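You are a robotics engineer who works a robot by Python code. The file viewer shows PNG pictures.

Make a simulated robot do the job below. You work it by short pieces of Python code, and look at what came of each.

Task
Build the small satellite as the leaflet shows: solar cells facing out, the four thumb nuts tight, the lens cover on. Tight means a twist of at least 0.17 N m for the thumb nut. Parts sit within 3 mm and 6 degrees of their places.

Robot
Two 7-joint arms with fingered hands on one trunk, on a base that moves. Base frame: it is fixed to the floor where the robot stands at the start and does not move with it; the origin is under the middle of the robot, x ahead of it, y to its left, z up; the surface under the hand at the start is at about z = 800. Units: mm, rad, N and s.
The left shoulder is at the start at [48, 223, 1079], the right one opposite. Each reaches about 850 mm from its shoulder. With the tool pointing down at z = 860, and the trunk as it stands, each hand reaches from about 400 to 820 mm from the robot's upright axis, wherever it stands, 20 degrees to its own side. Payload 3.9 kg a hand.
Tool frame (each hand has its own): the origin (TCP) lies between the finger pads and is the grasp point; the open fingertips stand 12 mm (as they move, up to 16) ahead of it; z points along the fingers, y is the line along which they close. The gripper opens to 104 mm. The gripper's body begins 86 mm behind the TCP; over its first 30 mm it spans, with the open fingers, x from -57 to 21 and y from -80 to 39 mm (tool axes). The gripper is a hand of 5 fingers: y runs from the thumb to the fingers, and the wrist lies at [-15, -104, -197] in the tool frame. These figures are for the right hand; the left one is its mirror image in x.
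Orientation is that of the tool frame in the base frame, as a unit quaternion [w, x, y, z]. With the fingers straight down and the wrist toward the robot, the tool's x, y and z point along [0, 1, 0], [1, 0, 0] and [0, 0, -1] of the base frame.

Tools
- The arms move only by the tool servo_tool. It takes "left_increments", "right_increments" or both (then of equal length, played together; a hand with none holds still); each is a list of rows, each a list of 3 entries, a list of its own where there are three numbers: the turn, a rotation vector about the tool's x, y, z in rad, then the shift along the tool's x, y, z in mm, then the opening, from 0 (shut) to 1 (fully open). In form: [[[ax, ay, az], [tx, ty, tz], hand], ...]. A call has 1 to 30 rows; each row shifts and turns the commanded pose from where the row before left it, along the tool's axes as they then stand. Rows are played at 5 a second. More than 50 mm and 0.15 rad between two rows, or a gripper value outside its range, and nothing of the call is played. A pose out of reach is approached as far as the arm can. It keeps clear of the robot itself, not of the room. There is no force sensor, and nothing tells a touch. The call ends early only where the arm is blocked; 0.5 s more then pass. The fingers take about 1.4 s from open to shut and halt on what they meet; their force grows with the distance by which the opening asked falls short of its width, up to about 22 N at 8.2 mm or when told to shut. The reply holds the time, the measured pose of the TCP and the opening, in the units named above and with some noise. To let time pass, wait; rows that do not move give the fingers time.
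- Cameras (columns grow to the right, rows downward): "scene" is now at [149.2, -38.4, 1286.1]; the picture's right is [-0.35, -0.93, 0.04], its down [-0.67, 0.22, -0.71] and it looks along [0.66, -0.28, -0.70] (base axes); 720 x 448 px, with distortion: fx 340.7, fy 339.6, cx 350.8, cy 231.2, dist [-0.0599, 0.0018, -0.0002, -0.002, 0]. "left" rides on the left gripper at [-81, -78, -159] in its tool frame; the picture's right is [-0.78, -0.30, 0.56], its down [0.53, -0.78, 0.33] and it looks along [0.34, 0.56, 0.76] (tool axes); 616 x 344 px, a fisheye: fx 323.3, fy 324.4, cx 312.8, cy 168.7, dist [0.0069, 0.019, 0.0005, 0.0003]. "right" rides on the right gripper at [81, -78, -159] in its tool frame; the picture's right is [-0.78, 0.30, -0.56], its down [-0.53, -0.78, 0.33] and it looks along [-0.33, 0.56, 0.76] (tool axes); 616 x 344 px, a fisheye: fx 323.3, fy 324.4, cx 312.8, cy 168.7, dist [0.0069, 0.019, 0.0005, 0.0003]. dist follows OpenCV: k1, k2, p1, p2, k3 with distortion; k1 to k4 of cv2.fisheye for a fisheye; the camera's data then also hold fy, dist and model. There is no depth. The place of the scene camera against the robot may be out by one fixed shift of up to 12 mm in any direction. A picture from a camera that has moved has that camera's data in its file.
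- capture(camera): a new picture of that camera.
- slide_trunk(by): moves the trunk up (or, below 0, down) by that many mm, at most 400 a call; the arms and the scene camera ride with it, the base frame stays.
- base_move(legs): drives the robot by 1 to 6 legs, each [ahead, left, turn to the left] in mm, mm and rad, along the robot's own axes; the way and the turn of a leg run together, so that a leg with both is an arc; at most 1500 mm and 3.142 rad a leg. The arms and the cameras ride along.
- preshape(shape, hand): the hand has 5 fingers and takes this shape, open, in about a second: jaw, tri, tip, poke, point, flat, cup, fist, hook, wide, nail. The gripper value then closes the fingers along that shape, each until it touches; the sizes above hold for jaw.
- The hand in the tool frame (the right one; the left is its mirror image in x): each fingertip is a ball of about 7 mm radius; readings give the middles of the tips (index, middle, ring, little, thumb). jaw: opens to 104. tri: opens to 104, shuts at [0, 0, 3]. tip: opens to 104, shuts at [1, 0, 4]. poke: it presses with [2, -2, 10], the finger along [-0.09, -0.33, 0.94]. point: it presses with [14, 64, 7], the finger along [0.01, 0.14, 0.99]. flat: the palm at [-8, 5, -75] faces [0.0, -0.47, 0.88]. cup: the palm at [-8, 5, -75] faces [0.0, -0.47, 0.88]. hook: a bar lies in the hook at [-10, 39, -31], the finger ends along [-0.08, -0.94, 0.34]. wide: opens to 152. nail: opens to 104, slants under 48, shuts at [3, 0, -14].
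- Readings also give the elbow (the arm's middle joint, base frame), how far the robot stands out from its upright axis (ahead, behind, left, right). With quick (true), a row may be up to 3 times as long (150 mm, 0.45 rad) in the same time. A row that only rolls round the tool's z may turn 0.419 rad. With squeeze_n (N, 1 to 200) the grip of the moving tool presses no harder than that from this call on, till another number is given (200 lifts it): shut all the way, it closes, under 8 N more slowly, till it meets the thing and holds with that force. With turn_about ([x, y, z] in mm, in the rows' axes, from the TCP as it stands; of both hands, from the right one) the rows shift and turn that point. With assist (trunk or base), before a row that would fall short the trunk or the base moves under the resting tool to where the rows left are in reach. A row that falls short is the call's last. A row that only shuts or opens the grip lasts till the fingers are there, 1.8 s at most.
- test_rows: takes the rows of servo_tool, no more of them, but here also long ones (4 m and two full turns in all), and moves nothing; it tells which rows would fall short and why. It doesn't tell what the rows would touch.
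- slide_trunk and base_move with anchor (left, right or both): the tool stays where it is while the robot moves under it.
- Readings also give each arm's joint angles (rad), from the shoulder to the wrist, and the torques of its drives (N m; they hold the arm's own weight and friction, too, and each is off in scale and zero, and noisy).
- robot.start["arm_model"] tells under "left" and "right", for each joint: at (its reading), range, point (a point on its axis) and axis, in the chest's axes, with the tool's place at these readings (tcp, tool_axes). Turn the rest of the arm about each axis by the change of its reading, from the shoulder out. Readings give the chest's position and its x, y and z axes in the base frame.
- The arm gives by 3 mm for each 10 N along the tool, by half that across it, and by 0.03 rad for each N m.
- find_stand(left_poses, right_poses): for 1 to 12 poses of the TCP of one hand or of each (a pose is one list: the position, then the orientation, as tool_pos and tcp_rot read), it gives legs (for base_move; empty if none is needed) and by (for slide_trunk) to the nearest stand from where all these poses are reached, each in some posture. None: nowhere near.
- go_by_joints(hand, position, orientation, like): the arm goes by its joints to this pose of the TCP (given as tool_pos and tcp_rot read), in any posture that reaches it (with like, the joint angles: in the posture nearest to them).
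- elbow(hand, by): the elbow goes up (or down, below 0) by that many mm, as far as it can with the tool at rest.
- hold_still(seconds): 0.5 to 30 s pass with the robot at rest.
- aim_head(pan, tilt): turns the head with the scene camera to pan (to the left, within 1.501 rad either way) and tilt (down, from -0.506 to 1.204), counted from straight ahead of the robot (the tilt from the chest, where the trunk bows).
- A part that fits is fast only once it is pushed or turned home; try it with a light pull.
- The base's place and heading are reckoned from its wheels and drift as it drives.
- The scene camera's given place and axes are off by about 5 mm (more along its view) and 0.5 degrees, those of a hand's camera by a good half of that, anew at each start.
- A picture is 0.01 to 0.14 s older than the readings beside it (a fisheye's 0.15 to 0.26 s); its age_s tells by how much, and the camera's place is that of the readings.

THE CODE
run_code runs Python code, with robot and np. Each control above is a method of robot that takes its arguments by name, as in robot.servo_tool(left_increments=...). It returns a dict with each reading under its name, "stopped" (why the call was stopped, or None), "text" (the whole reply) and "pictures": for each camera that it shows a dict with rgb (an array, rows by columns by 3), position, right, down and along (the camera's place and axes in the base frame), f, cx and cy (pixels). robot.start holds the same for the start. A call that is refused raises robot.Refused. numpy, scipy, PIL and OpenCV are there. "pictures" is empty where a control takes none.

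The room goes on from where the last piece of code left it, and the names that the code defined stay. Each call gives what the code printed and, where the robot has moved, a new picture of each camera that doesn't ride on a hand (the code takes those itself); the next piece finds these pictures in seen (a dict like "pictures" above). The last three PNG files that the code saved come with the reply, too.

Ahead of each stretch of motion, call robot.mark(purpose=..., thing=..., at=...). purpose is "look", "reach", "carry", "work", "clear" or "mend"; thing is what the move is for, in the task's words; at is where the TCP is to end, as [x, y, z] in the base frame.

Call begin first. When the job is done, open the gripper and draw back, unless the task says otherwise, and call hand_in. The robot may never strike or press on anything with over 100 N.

Request:
begin()

```text
The code runs in /workdir/runs/start0.
t: 0.0
left_tool_pos: [499.9, -52.7, 1113.3]
left_tcp_rot: [0.0, 0.707, 0.707, -0.001]
left_grip_width: 103.4
left_shape: jaw
left_fingertips: [[-6.0, 57.8, 3.3], [10.8, 59.3, 4.2], [28.4, 59.7, -0.4], [43.7, 57.6, -18.8], [0.4, -58.4, 2.1]]
left_joint angles: [1.951, 0.084, -1.134, 1.494, 1.121, -1.906, 1.246]
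left_joint torques: [14.03, 1.74, 7.94, 0.32, -0.95, 0.43, -0.04]
left_elbow: [363.1, 233.5, 1172.8]
right_tool_pos: [327.7, -507.7, 1099.6]
right_tcp_rot: [-0.001, 0.707, 0.707, 0.0]
right_grip_width: 103.6
right_shape: jaw
right_fingertips: [[6.2, 58.1, 3.5], [-11.2, 59.1, 3.5], [-27.7, 58.9, 0.0], [-42.6, 57.5, -18.9], [-0.1, -58.4, 2.3]]
right_joint angles: [0.291, 1.382, 0.855, 1.871, 1.51, -1.965, 0.168]
right_joint torques: [5.01, 13.22, 4.53, 0.7, -0.1, 0.74, 0.05]
right_elbow: [65.0, -549.2, 1035.8]
trunk travel left (down, up): [-200.0, 191.0]
robot x, y, heading: [2.9, -2.9, -0.0]
stands out: [577.0, 415.0, 298.0, 610.0]
chest position: [9.6, -2.7, 1087.5]
chest axes: [[0.9912, 0.0003, -0.1322], [0.0, 1.0, 0.0025], [0.1322, -0.0024, 0.9912]]
head pan, tilt: [-0.365, 0.653]
at 0 s; pictures: scene
```

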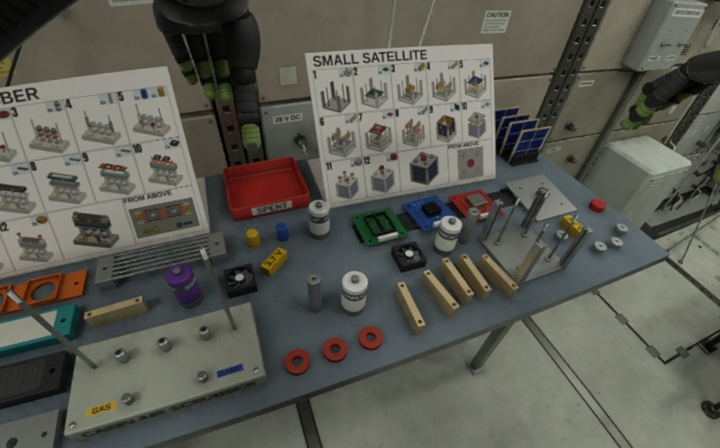

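```python
import numpy as np, cv2, json, os
from PIL import Image
print(os.getcwd())
print({k:(type(v)) for k,v in robot.start.items()})
print(robot.start['text'])
print(robot.start['arm_model'])
p=robot.start['pictures']['scene']
print({k:v for k,v in p.items() if k!='rgb'})
def crop(p,x0,y0,x1,y1,s,name):
    im=p['rgb'] if isinstance(p,dict) else p
    c=im[y0:y1,x0:x1]
    c=cv2.resize(c,None,fx=s,fy=s,interpolation=cv2.INTER_CUBIC)
    Image.fromarray(c).save(name)
crop(p,295,35,505,215,6,'a.png')
crop(p,340,90,680,350,4,'b.png')
print(dir(robot))
```

```text
/workdir/runs/start0
{'stopped': <class 'NoneType'>, 'text': <class 'str'>, 't': <class 'float'>, 'left_tool_pos': <class 'list'>, 'left_tcp_rot': <class 'list'>, 'left_grip_width': <class 'float'>, 'left_shape': <class 'str'>, 'left_fingertips': <class 'list'>, 'left_joint angles': <class 'list'>, 'left_joint torques': <class 'list'>, 'left_elbow': <class 'list'>, 'right_tool_pos': <class 'list'>, 'right_tcp_rot': <class 'list'>, 'right_grip_width': <class 'float'>, 'right_shape': <class 'str'>, 'right_fingertips': <class 'list'>, 'right_joint angles': <class 'list'>, 'right_joint torques': <class 'list'>, 'right_elbow': <class 'list'>, 'trunk travel left (down, up)': <class 'list'>, 'robot x, y, heading': <class 'list'>, 'stands out': <class 'list'>, 'chest position': <class 'list'>, 'chest axes': <class 'list'>, 'head pan, tilt': <class 'list'>, 'pictures': <class 'dict'>, 'arm_model': <class 'dict'>}
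t: 0.0
left_tool_pos: [499.9, -52.7, 1113.3]
left_tcp_rot: [0.0, 0.707, 0.707, -0.001]
left_grip_width: 103.4
left_shape: jaw
left_fingertips: [[-6.0, 57.8, 3.3], [10.8, 59.3, 4.2], [28.4, 59.7, -0.4], [43.7, 57.6, -18.8], [0.4, -58.4, 2.1]]
left_joint angles: [1.951, 0.084, -1.134, 1.494, 1.121, -1.906, 1.246]
left_joint torques: [14.03, 1.74, 7.94, 0.32, -0.95, 0.43, -0.04]
left_elbow: [363.1, 233.5, 1172.8]
right_tool_pos: [327.7, -507.7, 1099.6]
right_tcp_rot: [-0.001, 0.707, 0.707, 0.0]
right_grip_width: 103.6
right_shape: jaw
right_fingertips: [[6.2, 58.1, 3.5], [-11.2, 59.1, 3.5], [-27.7, 58.9, 0.0], [-42.6, 57.5, -18.9], [-0.1, -58.4, 2.3]]
right_joint angles: [0.291, 1.382, 0.855, 1.871, 1.51, -1.965, 0.168]
right_joint torques: [5.01, 13.22, 4.53, 0.7, -0.1, 0.74, 0.05]
right_elbow: [65.0, -549.2, 1035.8]
trunk travel left (down, up): [-200.0, 191.0]
robot x, y, heading: [2.9, -2.9, -0.0]
stands out: [577.0, 415.0, 298.0, 610.0]
chest position: [9.6, -2.7, 1087.5]
chest axes: [[0.9912, 0.0003, -0.1322], [0.0, 1.0, 0.0025], [0.1322, -0.0024, 0.9912]]
head pan, tilt: [-0.365, 0.653]
{'left': {'at': [1.95093, 0.08325, -1.13446, 1.49435, 1.11998, -1.90642, 1.24634], 'range': [[-1.15192, 2.96706], [-0.40143, 2.56563], [-2.56563, 2.56563], [0.03491, 2.51327], [-2.86234, 2.86234], [-2.00713, 2.00713], [-3.00197, 3.00197]], 'point': [[39.5, 156.2, -3.8], [39.5, 225.7, -4.0], [130.4, 233.9, 32.4], [340.8, 235.1, 125.8], [357.7, 151.7, 176.1], [354.3, -31.9, 268.5], [392.9, -32.1, 229.3]], 'axis': [[-0.0003, -1.0, 0.0024], [-0.372, 0.0024, 0.9282], [-0.925, -0.0837, -0.3705], [0.3696, -0.4233, -0.8272], [0.0168, 0.8931, -0.4496], [-0.6751, -0.3215, -0.6639], [-0.7019, 0.0029, 0.7123]], 'slides': [False, False, False, False, False, False, False], 'tcp': [483.8, -47.7, 86.8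], 'tool_axes': [[0.0, 1.0, -0.0042], [0.9913, 0.0006, 0.1319], [0.1319, -0.0041, -0.9913]]}, 'right': {'at': [0.29182, 1.3816, 0.85451, 1.87169, 1.50919, -1.96437, 0.16773], 'range': [[-1.15192, 2.96706], [-0.40143, 2.56563], [-2.56563, 2.56563], [0.03491, 2.51327], [-2.86234, 2.86234], [-2.00713, 2.00713], [-3.00197, 3.00197]], 'point': [[39.4, -150.9, -3.1], [39.3, -220.4, -2.9], [44.6, -317.0, -20.4], [65.3, -545.1, -43.1], [105.6, -549.4, 47.0], [183.7, -517.0, 234.4], [222.3, -517.2, 195.2]], 'axis': [[-0.0003, -1.0, 0.0024], [-0.9574, -0.0004, -0.2886], [0.0539, -0.9826, -0.1776], [-0.9083, -0.1222, 0.4], [0.3801, 0.1578, 0.9114], [0.1183, -0.9855, 0.1213], [0.7014, -0.0036, -0.7128]], 'slides': [False, False, False, False, False, False, False], 'tcp': [313.2, -502.9, 52.5], 'tool_axes': [[0.0007, 1.0, -0.0043], [0.9914, -0.0002, 0.1312], [0.1312, -0.0044, -0.9913]]}}
{'position': array([ 149.2,  -38.4, 1286.1]), 'right': array([-0.353 , -0.9346,  0.0448]), 'down': array([-0.668 ,  0.2182, -0.7115]), 'along': array([ 0.6552, -0.2811, -0.7013]), 'f': 340.7, 'cx': 350.8, 'cy': 231.2, 'fy': 339.6, 'dist': array([-0.0599,  0.0018, -0.0002, -0.002 ,  0.    ]), 'model': 'radial', 'age_s': 0.046}
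['Refused', '__class__', '__delattr__', '__dict__', '__dir__', '__doc__', '__eq__', '__firstlineno__', '__format__', '__ge__', '__getattr__', '__getattribute__', '__getstate__', '__gt__', '__hash__', '__init__', '__init_subclass__', '__le__', '__lt__', '__module__', '__ne__', '__new__', '__reduce__', '__reduce_ex__', '__repr__', '__setattr__', '__sizeof__', '__static_attributes__', '__str__', '__subclasshook__', '__weakref__', '_answer', '_n', 'start']
at 0 s; pictures: a.png, b.png
```

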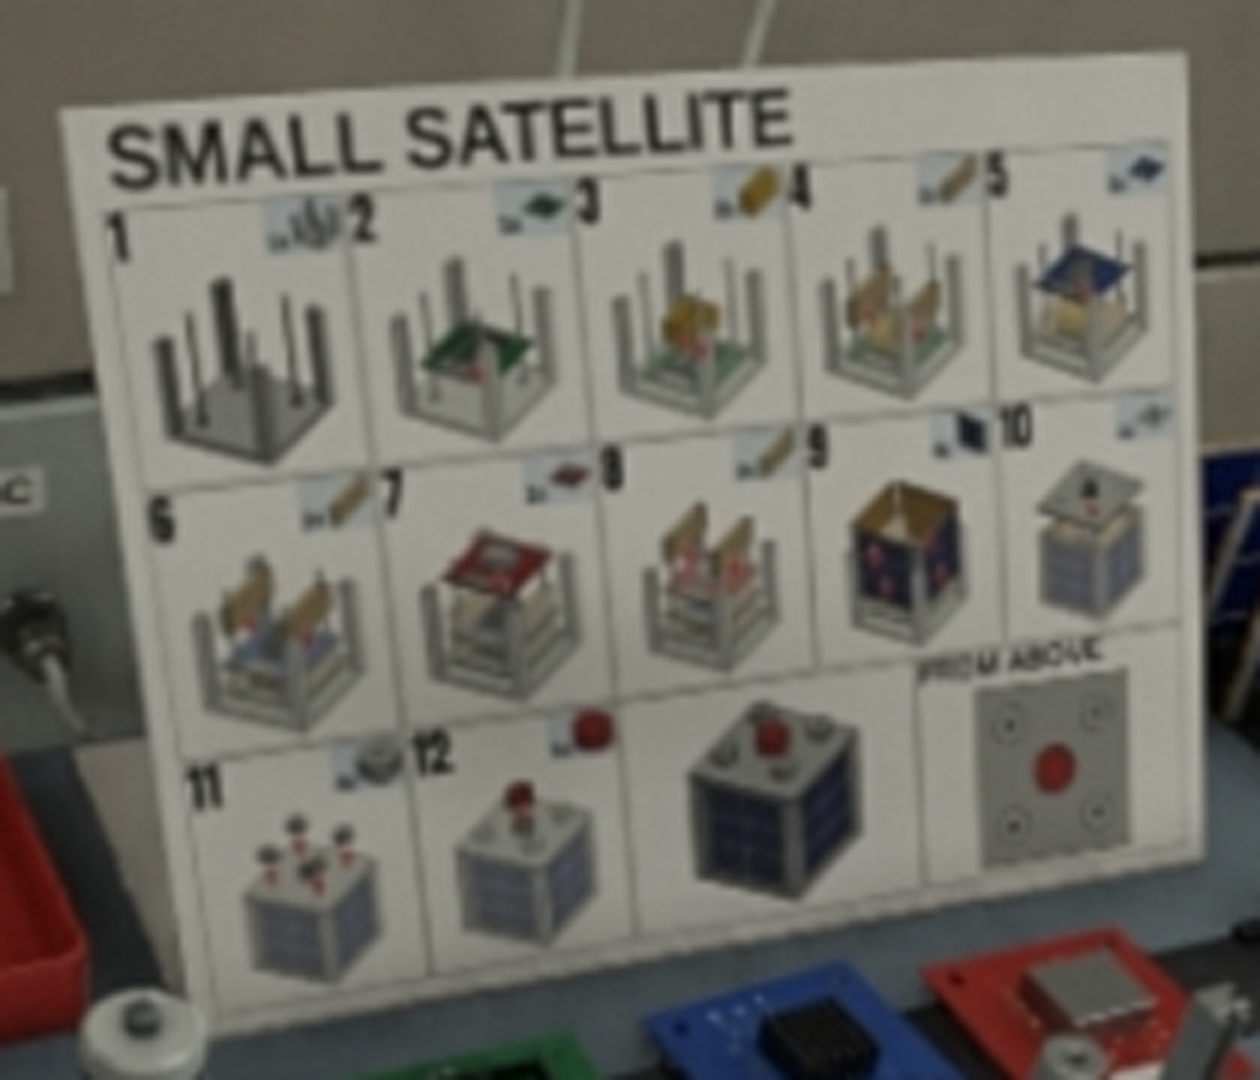

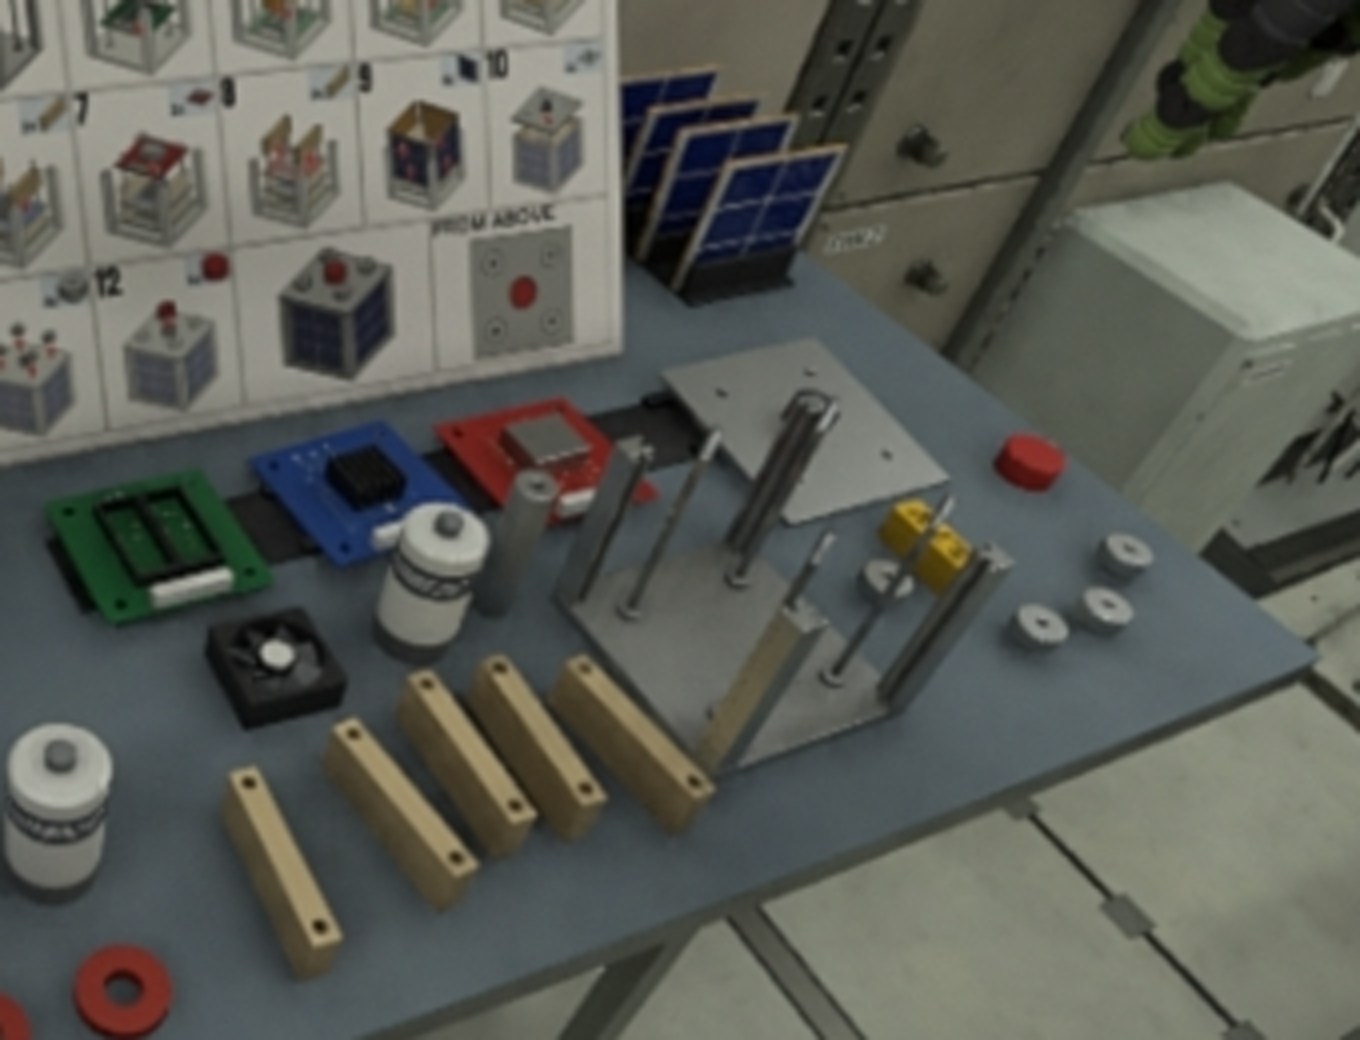

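```python
r=robot.capture(camera='left'); pl=r['pictures']['left']
r=robot.capture(camera='right'); pr=r['pictures']['right']
print({k:v for k,v in pl.items() if k!='rgb'})
print({k:v for k,v in pr.items() if k!='rgb'})
crop(pl,0,0,616,344,2.5,'a.png'); crop(pr,0,0,616,344,2.5,'b.png')
ims=[robot.capture(camera='scene')['pictures']['scene'] for i in range(8)]
av=np.mean([i['rgb'].astype(float) for i in ims],0).astype(np.uint8)
crop(av,0,0,720,448,2.5,'c.png')
print(r['t'])
```

```text
{'position': array([ 421.6, -134.5, 1271.5]), 'right': array([-0.2969, -0.7759, -0.5567]), 'down': array([-0.7788,  0.5341, -0.329 ]), 'along': array([ 0.5526,  0.3358, -0.7628]), 'f': 323.3, 'cx': 312.8, 'cy': 168.7, 'fy': 324.4, 'dist': array([0.0069, 0.019 , 0.0005, 0.0003]), 'model': 'fisheye', 'age_s': 0.154}
{'position': array([ 249.6, -429. , 1257.9]), 'right': array([ 0.2982, -0.7761,  0.5556]), 'down': array([-0.7782, -0.5348, -0.3294]), 'along': array([ 0.5528, -0.3342, -0.7634]), 'f': 323.3, 'cx': 312.8, 'cy': 168.7, 'fy': 324.4, 'dist': array([0.0069, 0.019 , 0.0005, 0.0003]), 'model': 'fisheye', 'age_s': 0.212}
Traceback (most recent call last):
  File "code2", line 9, in <module>
    print(r['t'])
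          ~^^^^^
KeyError: 't'
at 0 s; pictures: a.png, b.png, c.png
```

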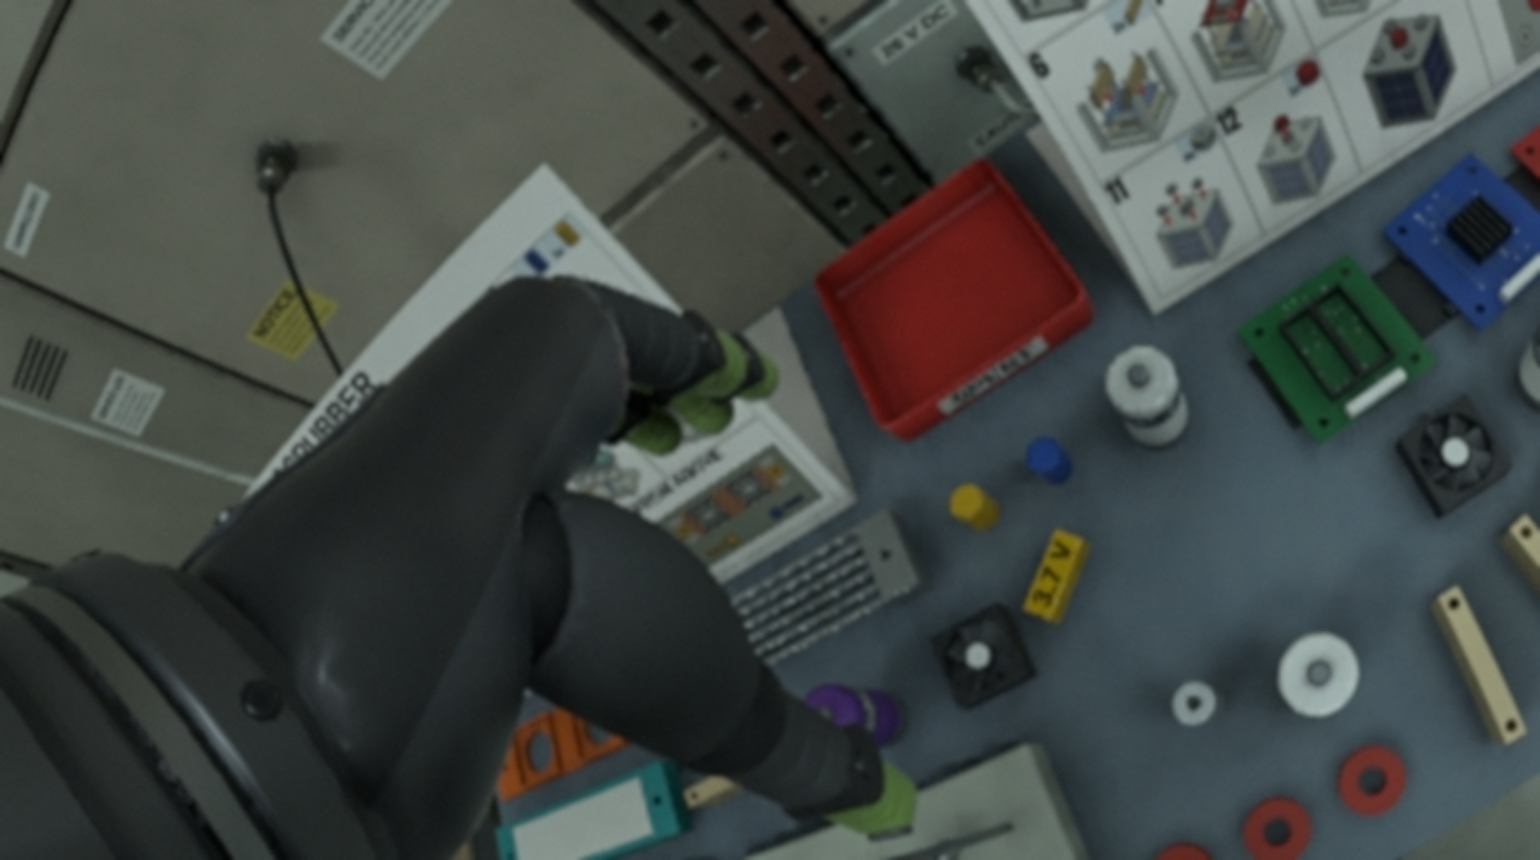

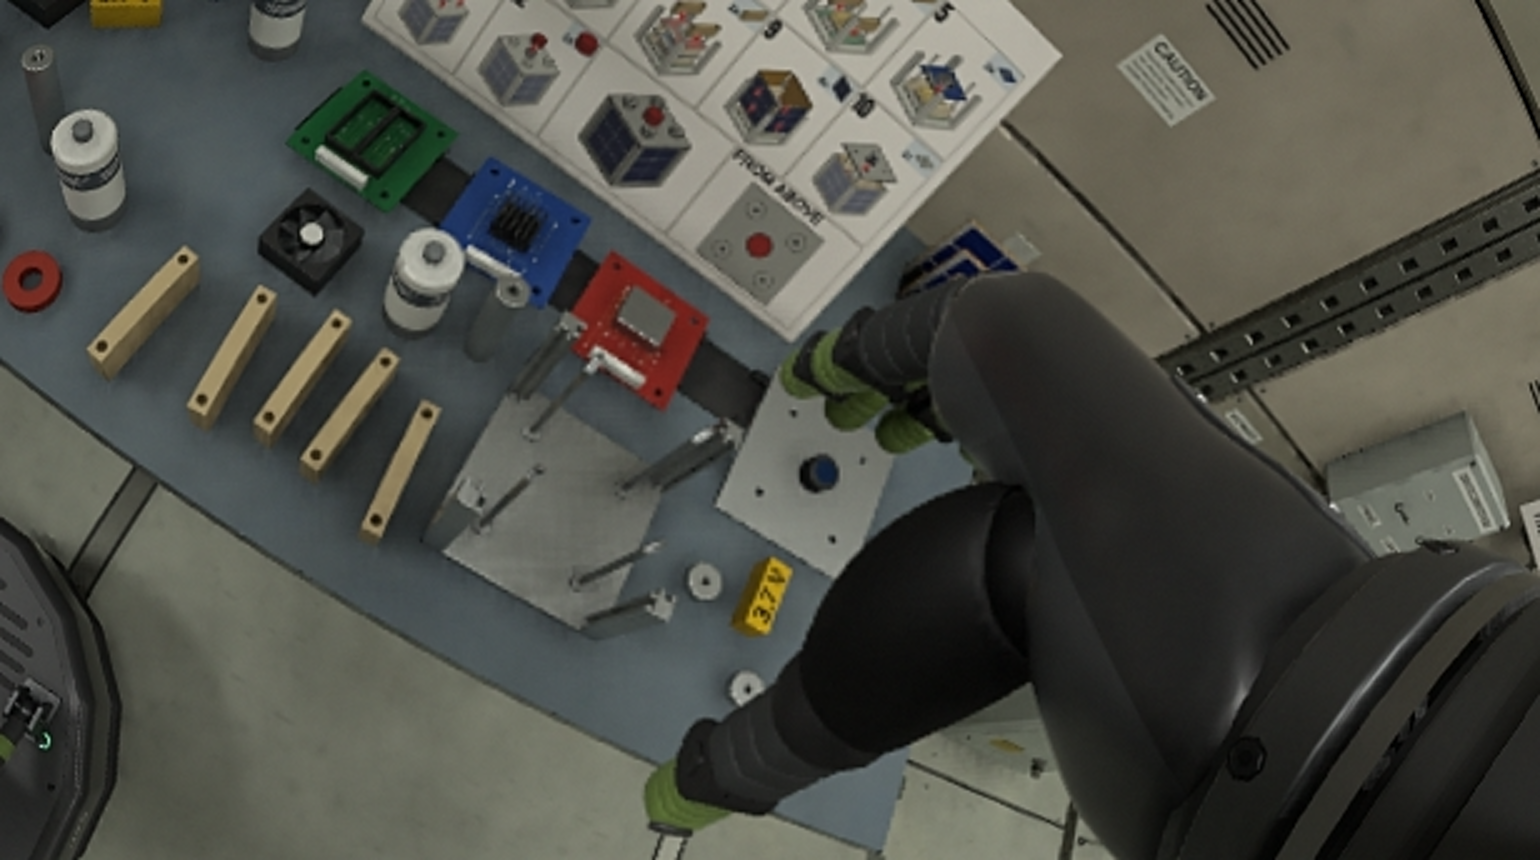

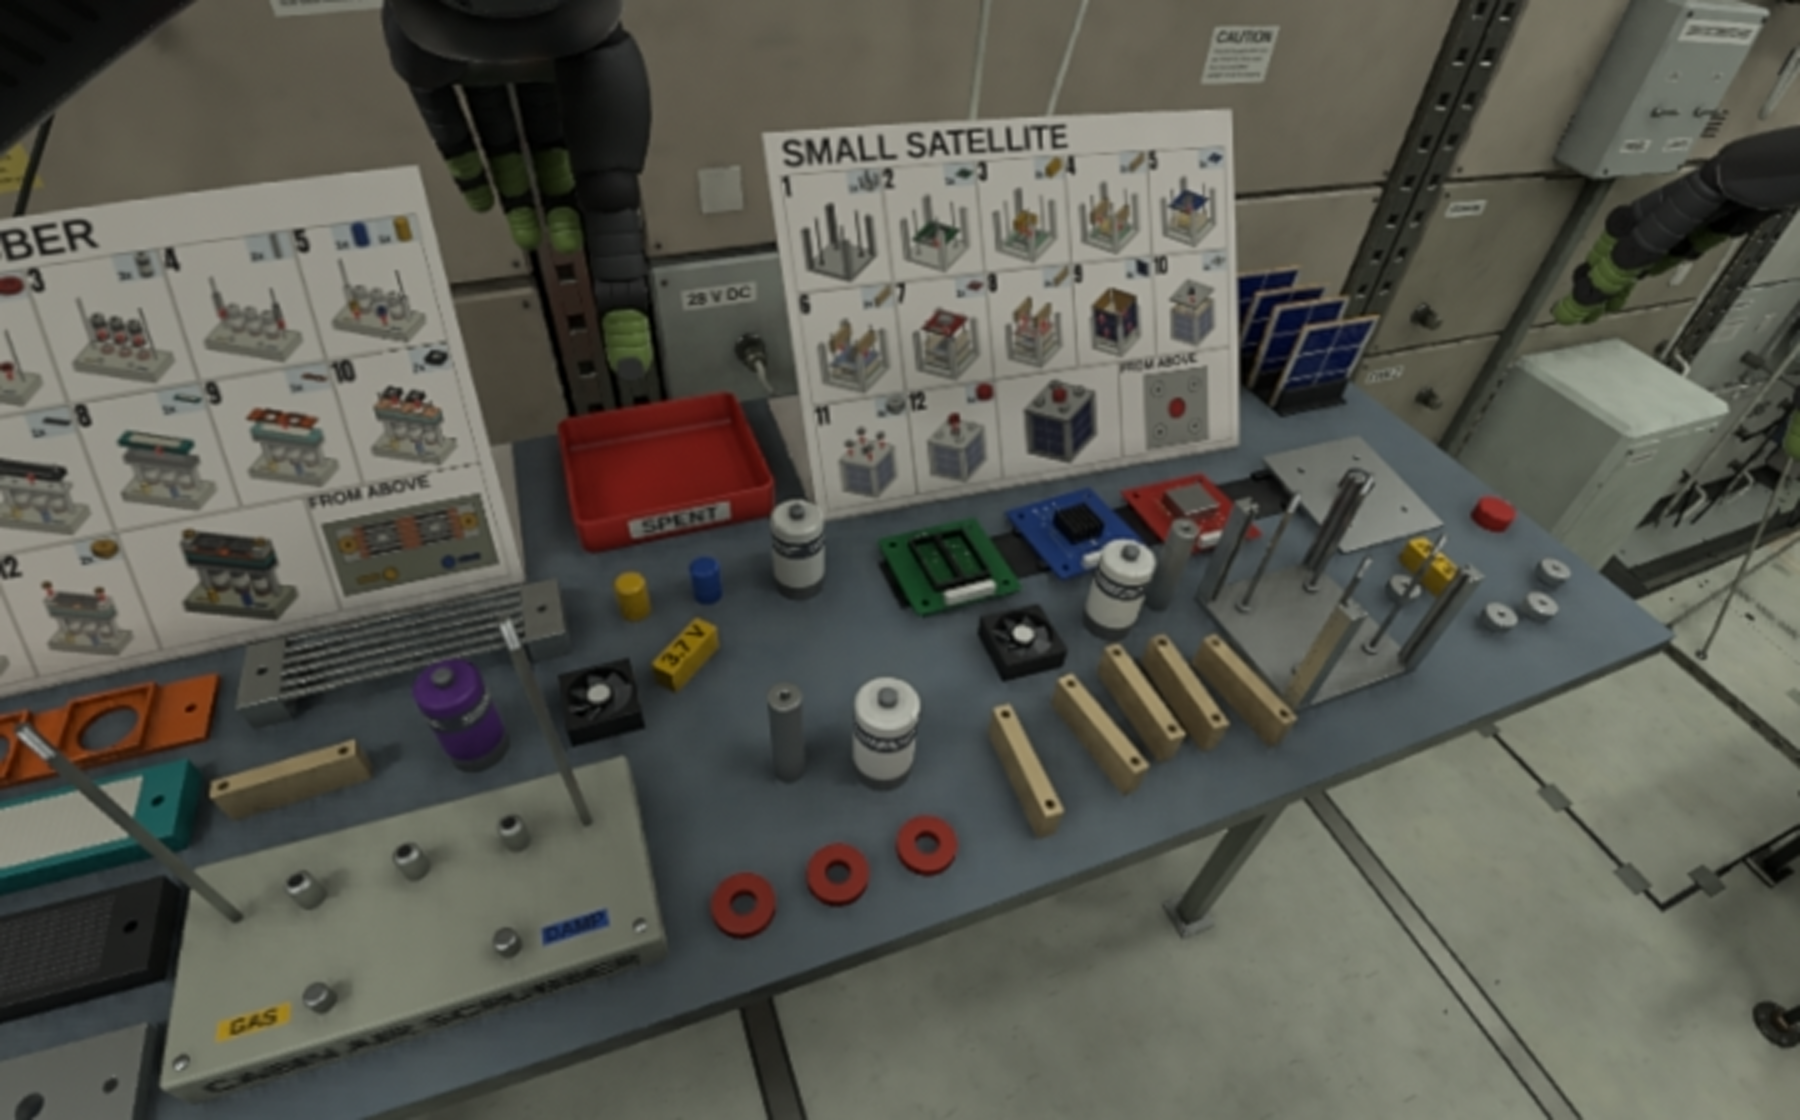

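```python
lib = r'''
import numpy as np, cv2
from PIL import Image
from scipy.spatial.transform import Rotation as Rot
from scipy.optimize import least_squares
def camR(p):
    R=np.array([p['right'],p['down'],p['along']],float).T
    u,s,vt=np.linalg.svd(R); return u@vt
def proj(p,X):
    X=np.asarray(X,float); sh=X.shape[:-1]
    Xc=(X.reshape(-1,3)-np.asarray(p['position']))@camR(p)
    d=p['dist']
    if p['model']=='fisheye':
        r=np.hypot(Xc[:,0],Xc[:,1])+1e-12; th=np.arctan2(r,Xc[:,2])
        td=th*(1+d[0]*th**2+d[1]*th**4+d[2]*th**6+d[3]*th**8)
        x=Xc[:,0]/r*td; y=Xc[:,1]/r*td
    else:
        a=Xc[:,0]/Xc[:,2]; b=Xc[:,1]/Xc[:,2]; r2=a*a+b*b
        k=1+d[0]*r2+d[1]*r2**2+d[4]*r2**3
        x=a*k+2*d[2]*a*b+d[3]*(r2+2*a*a); y=b*k+d[2]*(r2+2*b*b)+2*d[3]*a*b
        bad=(Xc[:,2]<=0)|(r2>4); x=np.where(bad,1e3,x)
    return np.stack([p['f']*x+p['cx'],p['fy']*y+p['cy']],-1).reshape(sh+(2,))
def ray(p,uv):
    uv=np.asarray(uv,float); sh=uv.shape[:-1]; uv=uv.reshape(-1,2)
    x=(uv[:,0]-p['cx'])/p['f']; y=(uv[:,1]-p['cy'])/p['fy']; d=p['dist']
    if p['model']=='fisheye':
        td=np.hypot(x,y)+1e-12; th=td.copy()
        for i in range(20): th=td/(1+d[0]*th**2+d[1]*th**4+d[2]*th**6+d[3]*th**8)
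        v=np.stack([x/td*np.sin(th),y/td*np.sin(th),np.cos(th)],-1)
    else:
        a=x.copy(); b=y.copy()
        for i in range(30):
            r2=a*a+b*b; k=1+d[0]*r2+d[1]*r2**2+d[4]*r2**3
            a,b=(x-2*d[2]*a*b-d[3]*(r2+2*a*a))/k,(y-d[2]*(r2+2*b*b)-2*d[3]*a*b)/k
        v=np.stack([a,b,np.ones_like(a)],-1); v/=np.linalg.norm(v,axis=1,keepdims=True)
    return (v@camR(p).T).reshape(sh+(3,))
def onz(p,uv,z):
    v=ray(p,uv); o=np.asarray(p['position'],float)
    t=(z-o[2])/v[...,2]; return o+v*t[...,None]
def tri(obs):
    A=np.zeros((3,3)); b=np.zeros(3)
    for p,uv in obs:
        v=ray(p,uv); M=np.eye(3)-np.outer(v,v); A+=M; b+=M@np.asarray(p['position'])
    X=np.linalg.solve(A,b)
    return X,[np.round(proj(p,X)-uv,2).tolist() for p,uv in obs]
def save(im,name): Image.fromarray(np.clip(im,0,255).astype(np.uint8)).save(name)
def zoom(p,x0,y0,x1,y1,s,name=None,pts=None,grid=10,gain=1.0,lines=None):
    im=p['rgb'] if isinstance(p,dict) else p
    W=int((x1-x0)*s);H=int((y1-y0)*s)
    mx,my=np.meshgrid((x0+np.arange(W)/s).astype(np.float32),(y0+np.arange(H)/s).astype(np.float32))
    c=cv2.remap(im.astype(np.float32),mx,my,cv2.INTER_CUBIC)*gain
    c=np.ascontiguousarray(np.clip(c,0,255).astype(np.uint8))
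    if grid:
        for x in range(int(np.ceil(x0/grid))*grid,int(x1),grid):
            X=int((x-x0)*s); cv2.line(c,(X,0),(X,8),(255,255,0),1); cv2.putText(c,str(x),(X-12,20),0,0.4,(255,255,0),1)
        for y in range(int(np.ceil(y0/grid))*grid,int(y1),grid):
            Y=int((y-y0)*s); cv2.line(c,(0,Y),(8,Y),(255,255,0),1); cv2.putText(c,str(y),(10,Y+4),0,0.4,(255,255,0),1)
    if pts is not None:
        for q in np.asarray(pts).reshape(-1,2):
            cv2.drawMarker(c,(int(round((q[0]-x0)*s)),int(round((q[1]-y0)*s))),(255,0,255),cv2.MARKER_CROSS,9,1)
    if lines is not None:
        for L in lines:
            L=((np.asarray(L)-[x0,y0])*s*16).round().astype(np.int32)
            cv2.polylines(c,[L],False,(0,255,255),1,cv2.LINE_AA,4)
    if name: save(c,name)
    return c
def ortho(p,xr,yr,z,s,name=None,grid=50,gain=1.0,pts=None,lines=None):
    # up = +x, left = +y
    H=int((xr[1]-xr[0])*s); W=int((yr[1]-yr[0])*s)
    Y,X=np.meshgrid(yr[1]-np.arange(W)/s,xr[1]-np.arange(H)/s)
    uv=proj(p,np.stack([X,Y,np.full_like(X,z)],-1)).astype(np.float32)
    c=cv2.remap(p['rgb'].astype(np.float32),uv[...,0],uv[...,1],cv2.INTER_CUBIC)*gain
    c=np.ascontiguousarray(np.clip(c,0,255).astype(np.uint8))
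    if grid:
        for y in range(int(np.ceil(yr[0]/grid))*grid,int(yr[1]),grid):
            u=int((yr[1]-y)*s); cv2.putText(c,str(y),(u-14,14),0,0.4,(255,255,0),1)
            for x in range(int(np.ceil(xr[0]/grid))*grid,int(xr[1]),grid):
                cv2.drawMarker(c,(u,int((xr[1]-x)*s)),(255,255,0),cv2.MARKER_CROSS,5,1)
        for x in range(int(np.ceil(xr[0]/grid))*grid,int(xr[1]),grid):
            cv2.putText(c,str(x),(2,int((xr[1]-x)*s)+4),0,0.4,(255,255,0),1)
    if pts is not None:
        for q in np.asarray(pts): cv2.drawMarker(c,(int(round((yr[1]-q[1])*s)),int(round((xr[1]-q[0])*s))),(255,0,255),cv2.MARKER_CROSS,9,1)
    if lines is not None:
        for L in lines:
            L=np.asarray(L); L=(np.stack([yr[1]-L[:,1],xr[1]-L[:,0]],-1)*s*16).round().astype(np.int32)
            cv2.polylines(c,[L],False,(0,255,255),1,cv2.LINE_AA,4)
    if name: save(c,name)
    return c
def q2R(q): return Rot.from_quat([q[1],q[2],q[3],q[0]]).as_matrix()
def R2q(R):
    q=Rot.from_matrix(R).as_quat(); return [float(q[3]),float(q[0]),float(q[1]),float(q[2])]
def Rz(a): return Rot.from_euler('z',a,degrees=True).as_matrix()
def Ry(a): return Rot.from_euler('y',a,degrees=True).as_matrix()
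def Rx(a): return Rot.from_euler('x',a,degrees=True).as_matrix()
RD=np.array([[0,1,0],[1,0,0],[0,0,-1.]]).T
np.set_printoptions(precision=2,suppress=True,linewidth=160)
'''
open('lib.py','w').write(lib); exec(lib)
def cap(cam,n=4):
    ps=[robot.capture(camera=cam)['pictures'][cam] for i in range(n)]
    p=dict(ps[-1]); p['rgb']=np.mean([q['rgb'].astype(np.float32) for q in ps],0)
    for k in ['position','right','down','along']: p[k]=np.mean([q[k] for q in ps],0)
    return p
r=robot.capture(camera='scene'); print(r.keys(), r['text'])
S0=cap('scene',8); L0=cap('left',8); R0=cap('right',8)
ortho(S0,(200,800),(-750,300),800,1.6,'a.png',gain=1.3)
ortho(R0,(200,800),(-750,-50),800,2,'b.png',gain=1.3)
ortho(L0,(200,800),(-500,200),800,2,'c.png',gain=1.3)
```

```text
dict_keys(['stopped', 'text', 'taken', 'pictures']) taken
at 0 s; pictures: a.png, b.png, c.png
```

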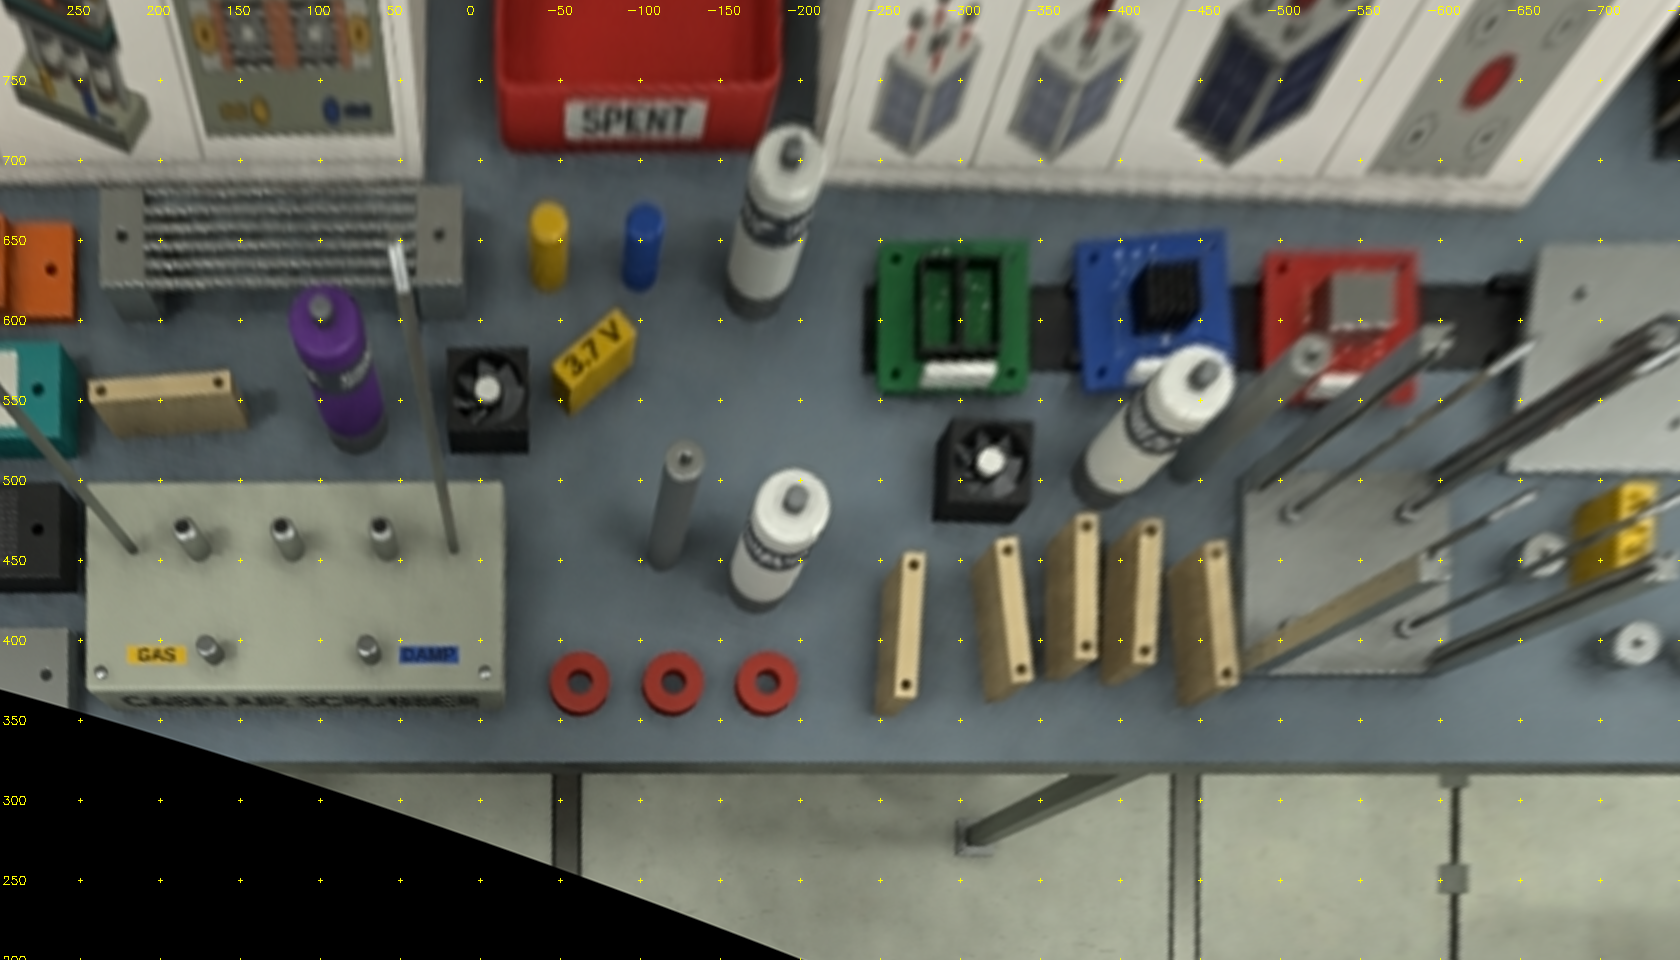

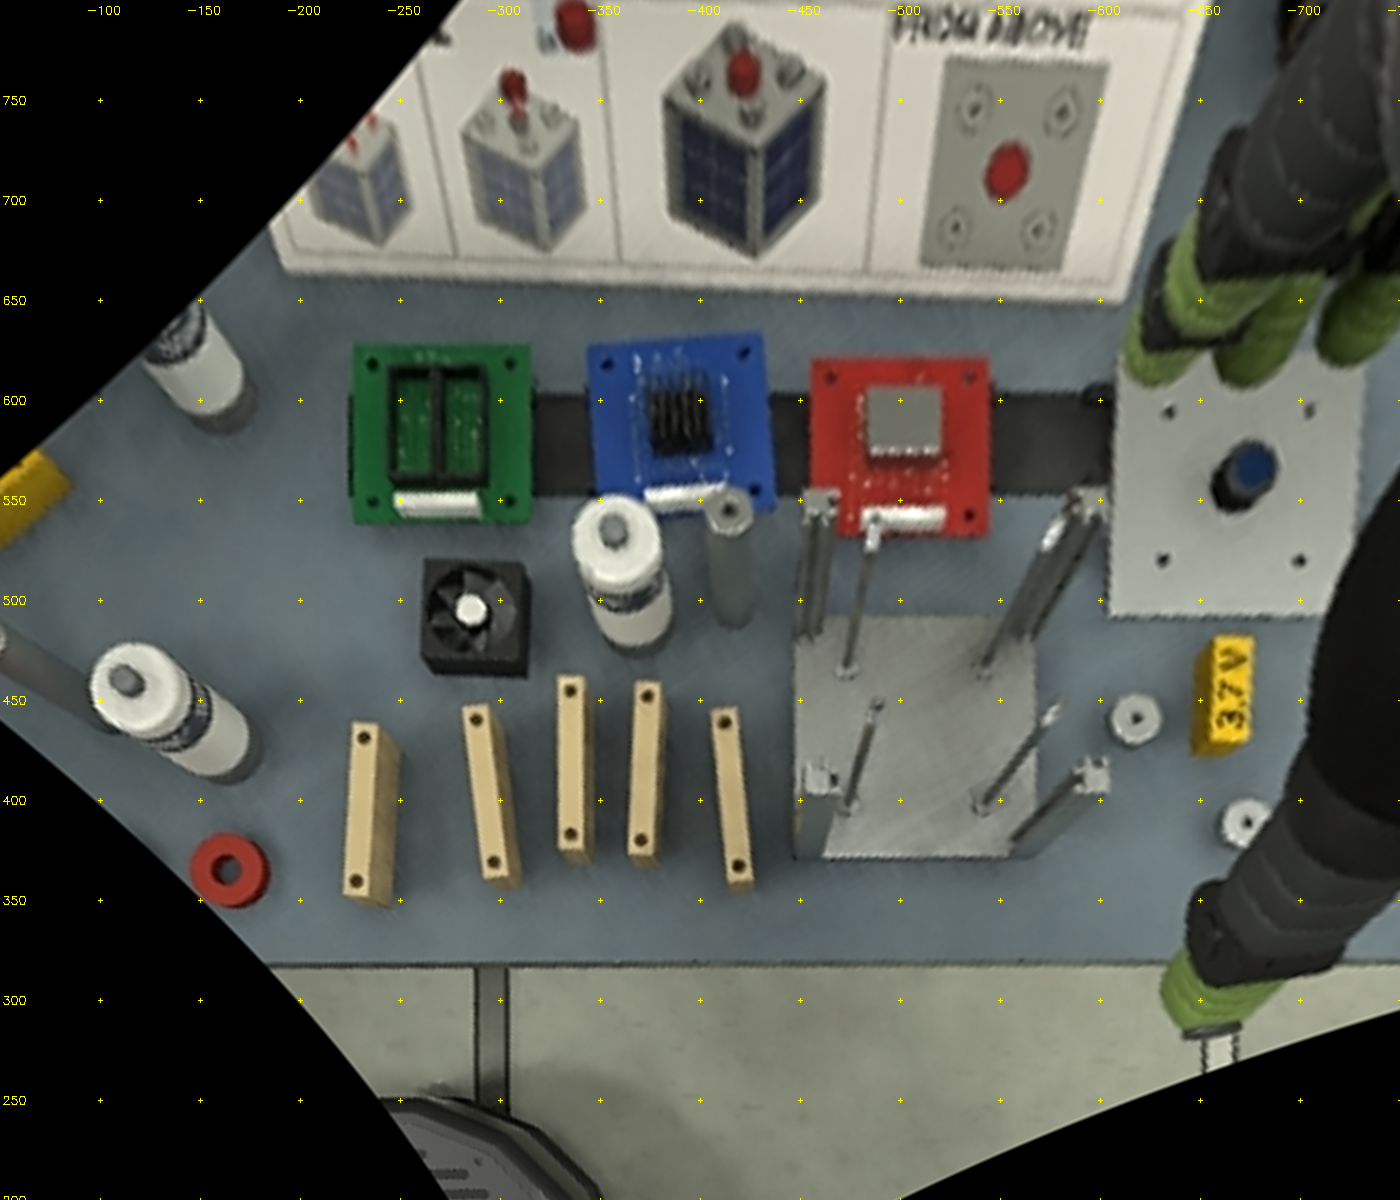

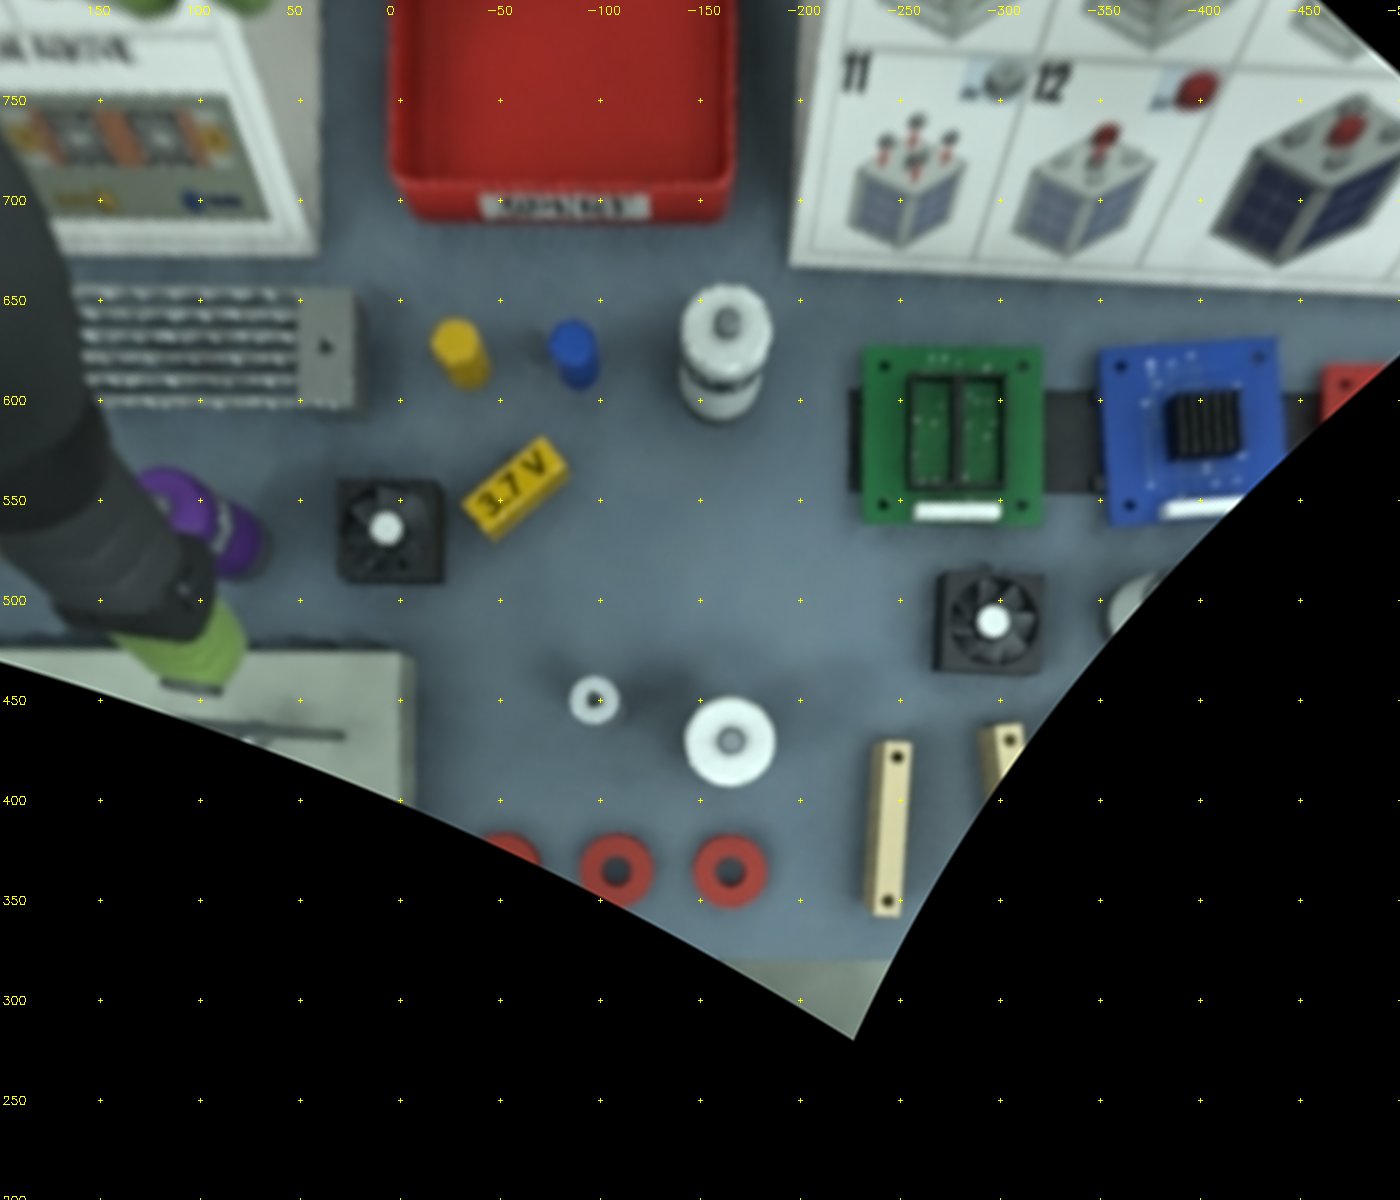

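```python
zoom(R0,155,110,325,265,8,'a.png',gain=1.4)
zoom(S0,470,165,640,295,8,'b.png',gain=1.4)
zoom(R0,140,0,430,140,5,'c.png',gain=1.3)
```

```text
at 0 s; pictures: a.png, b.png, c.png
```

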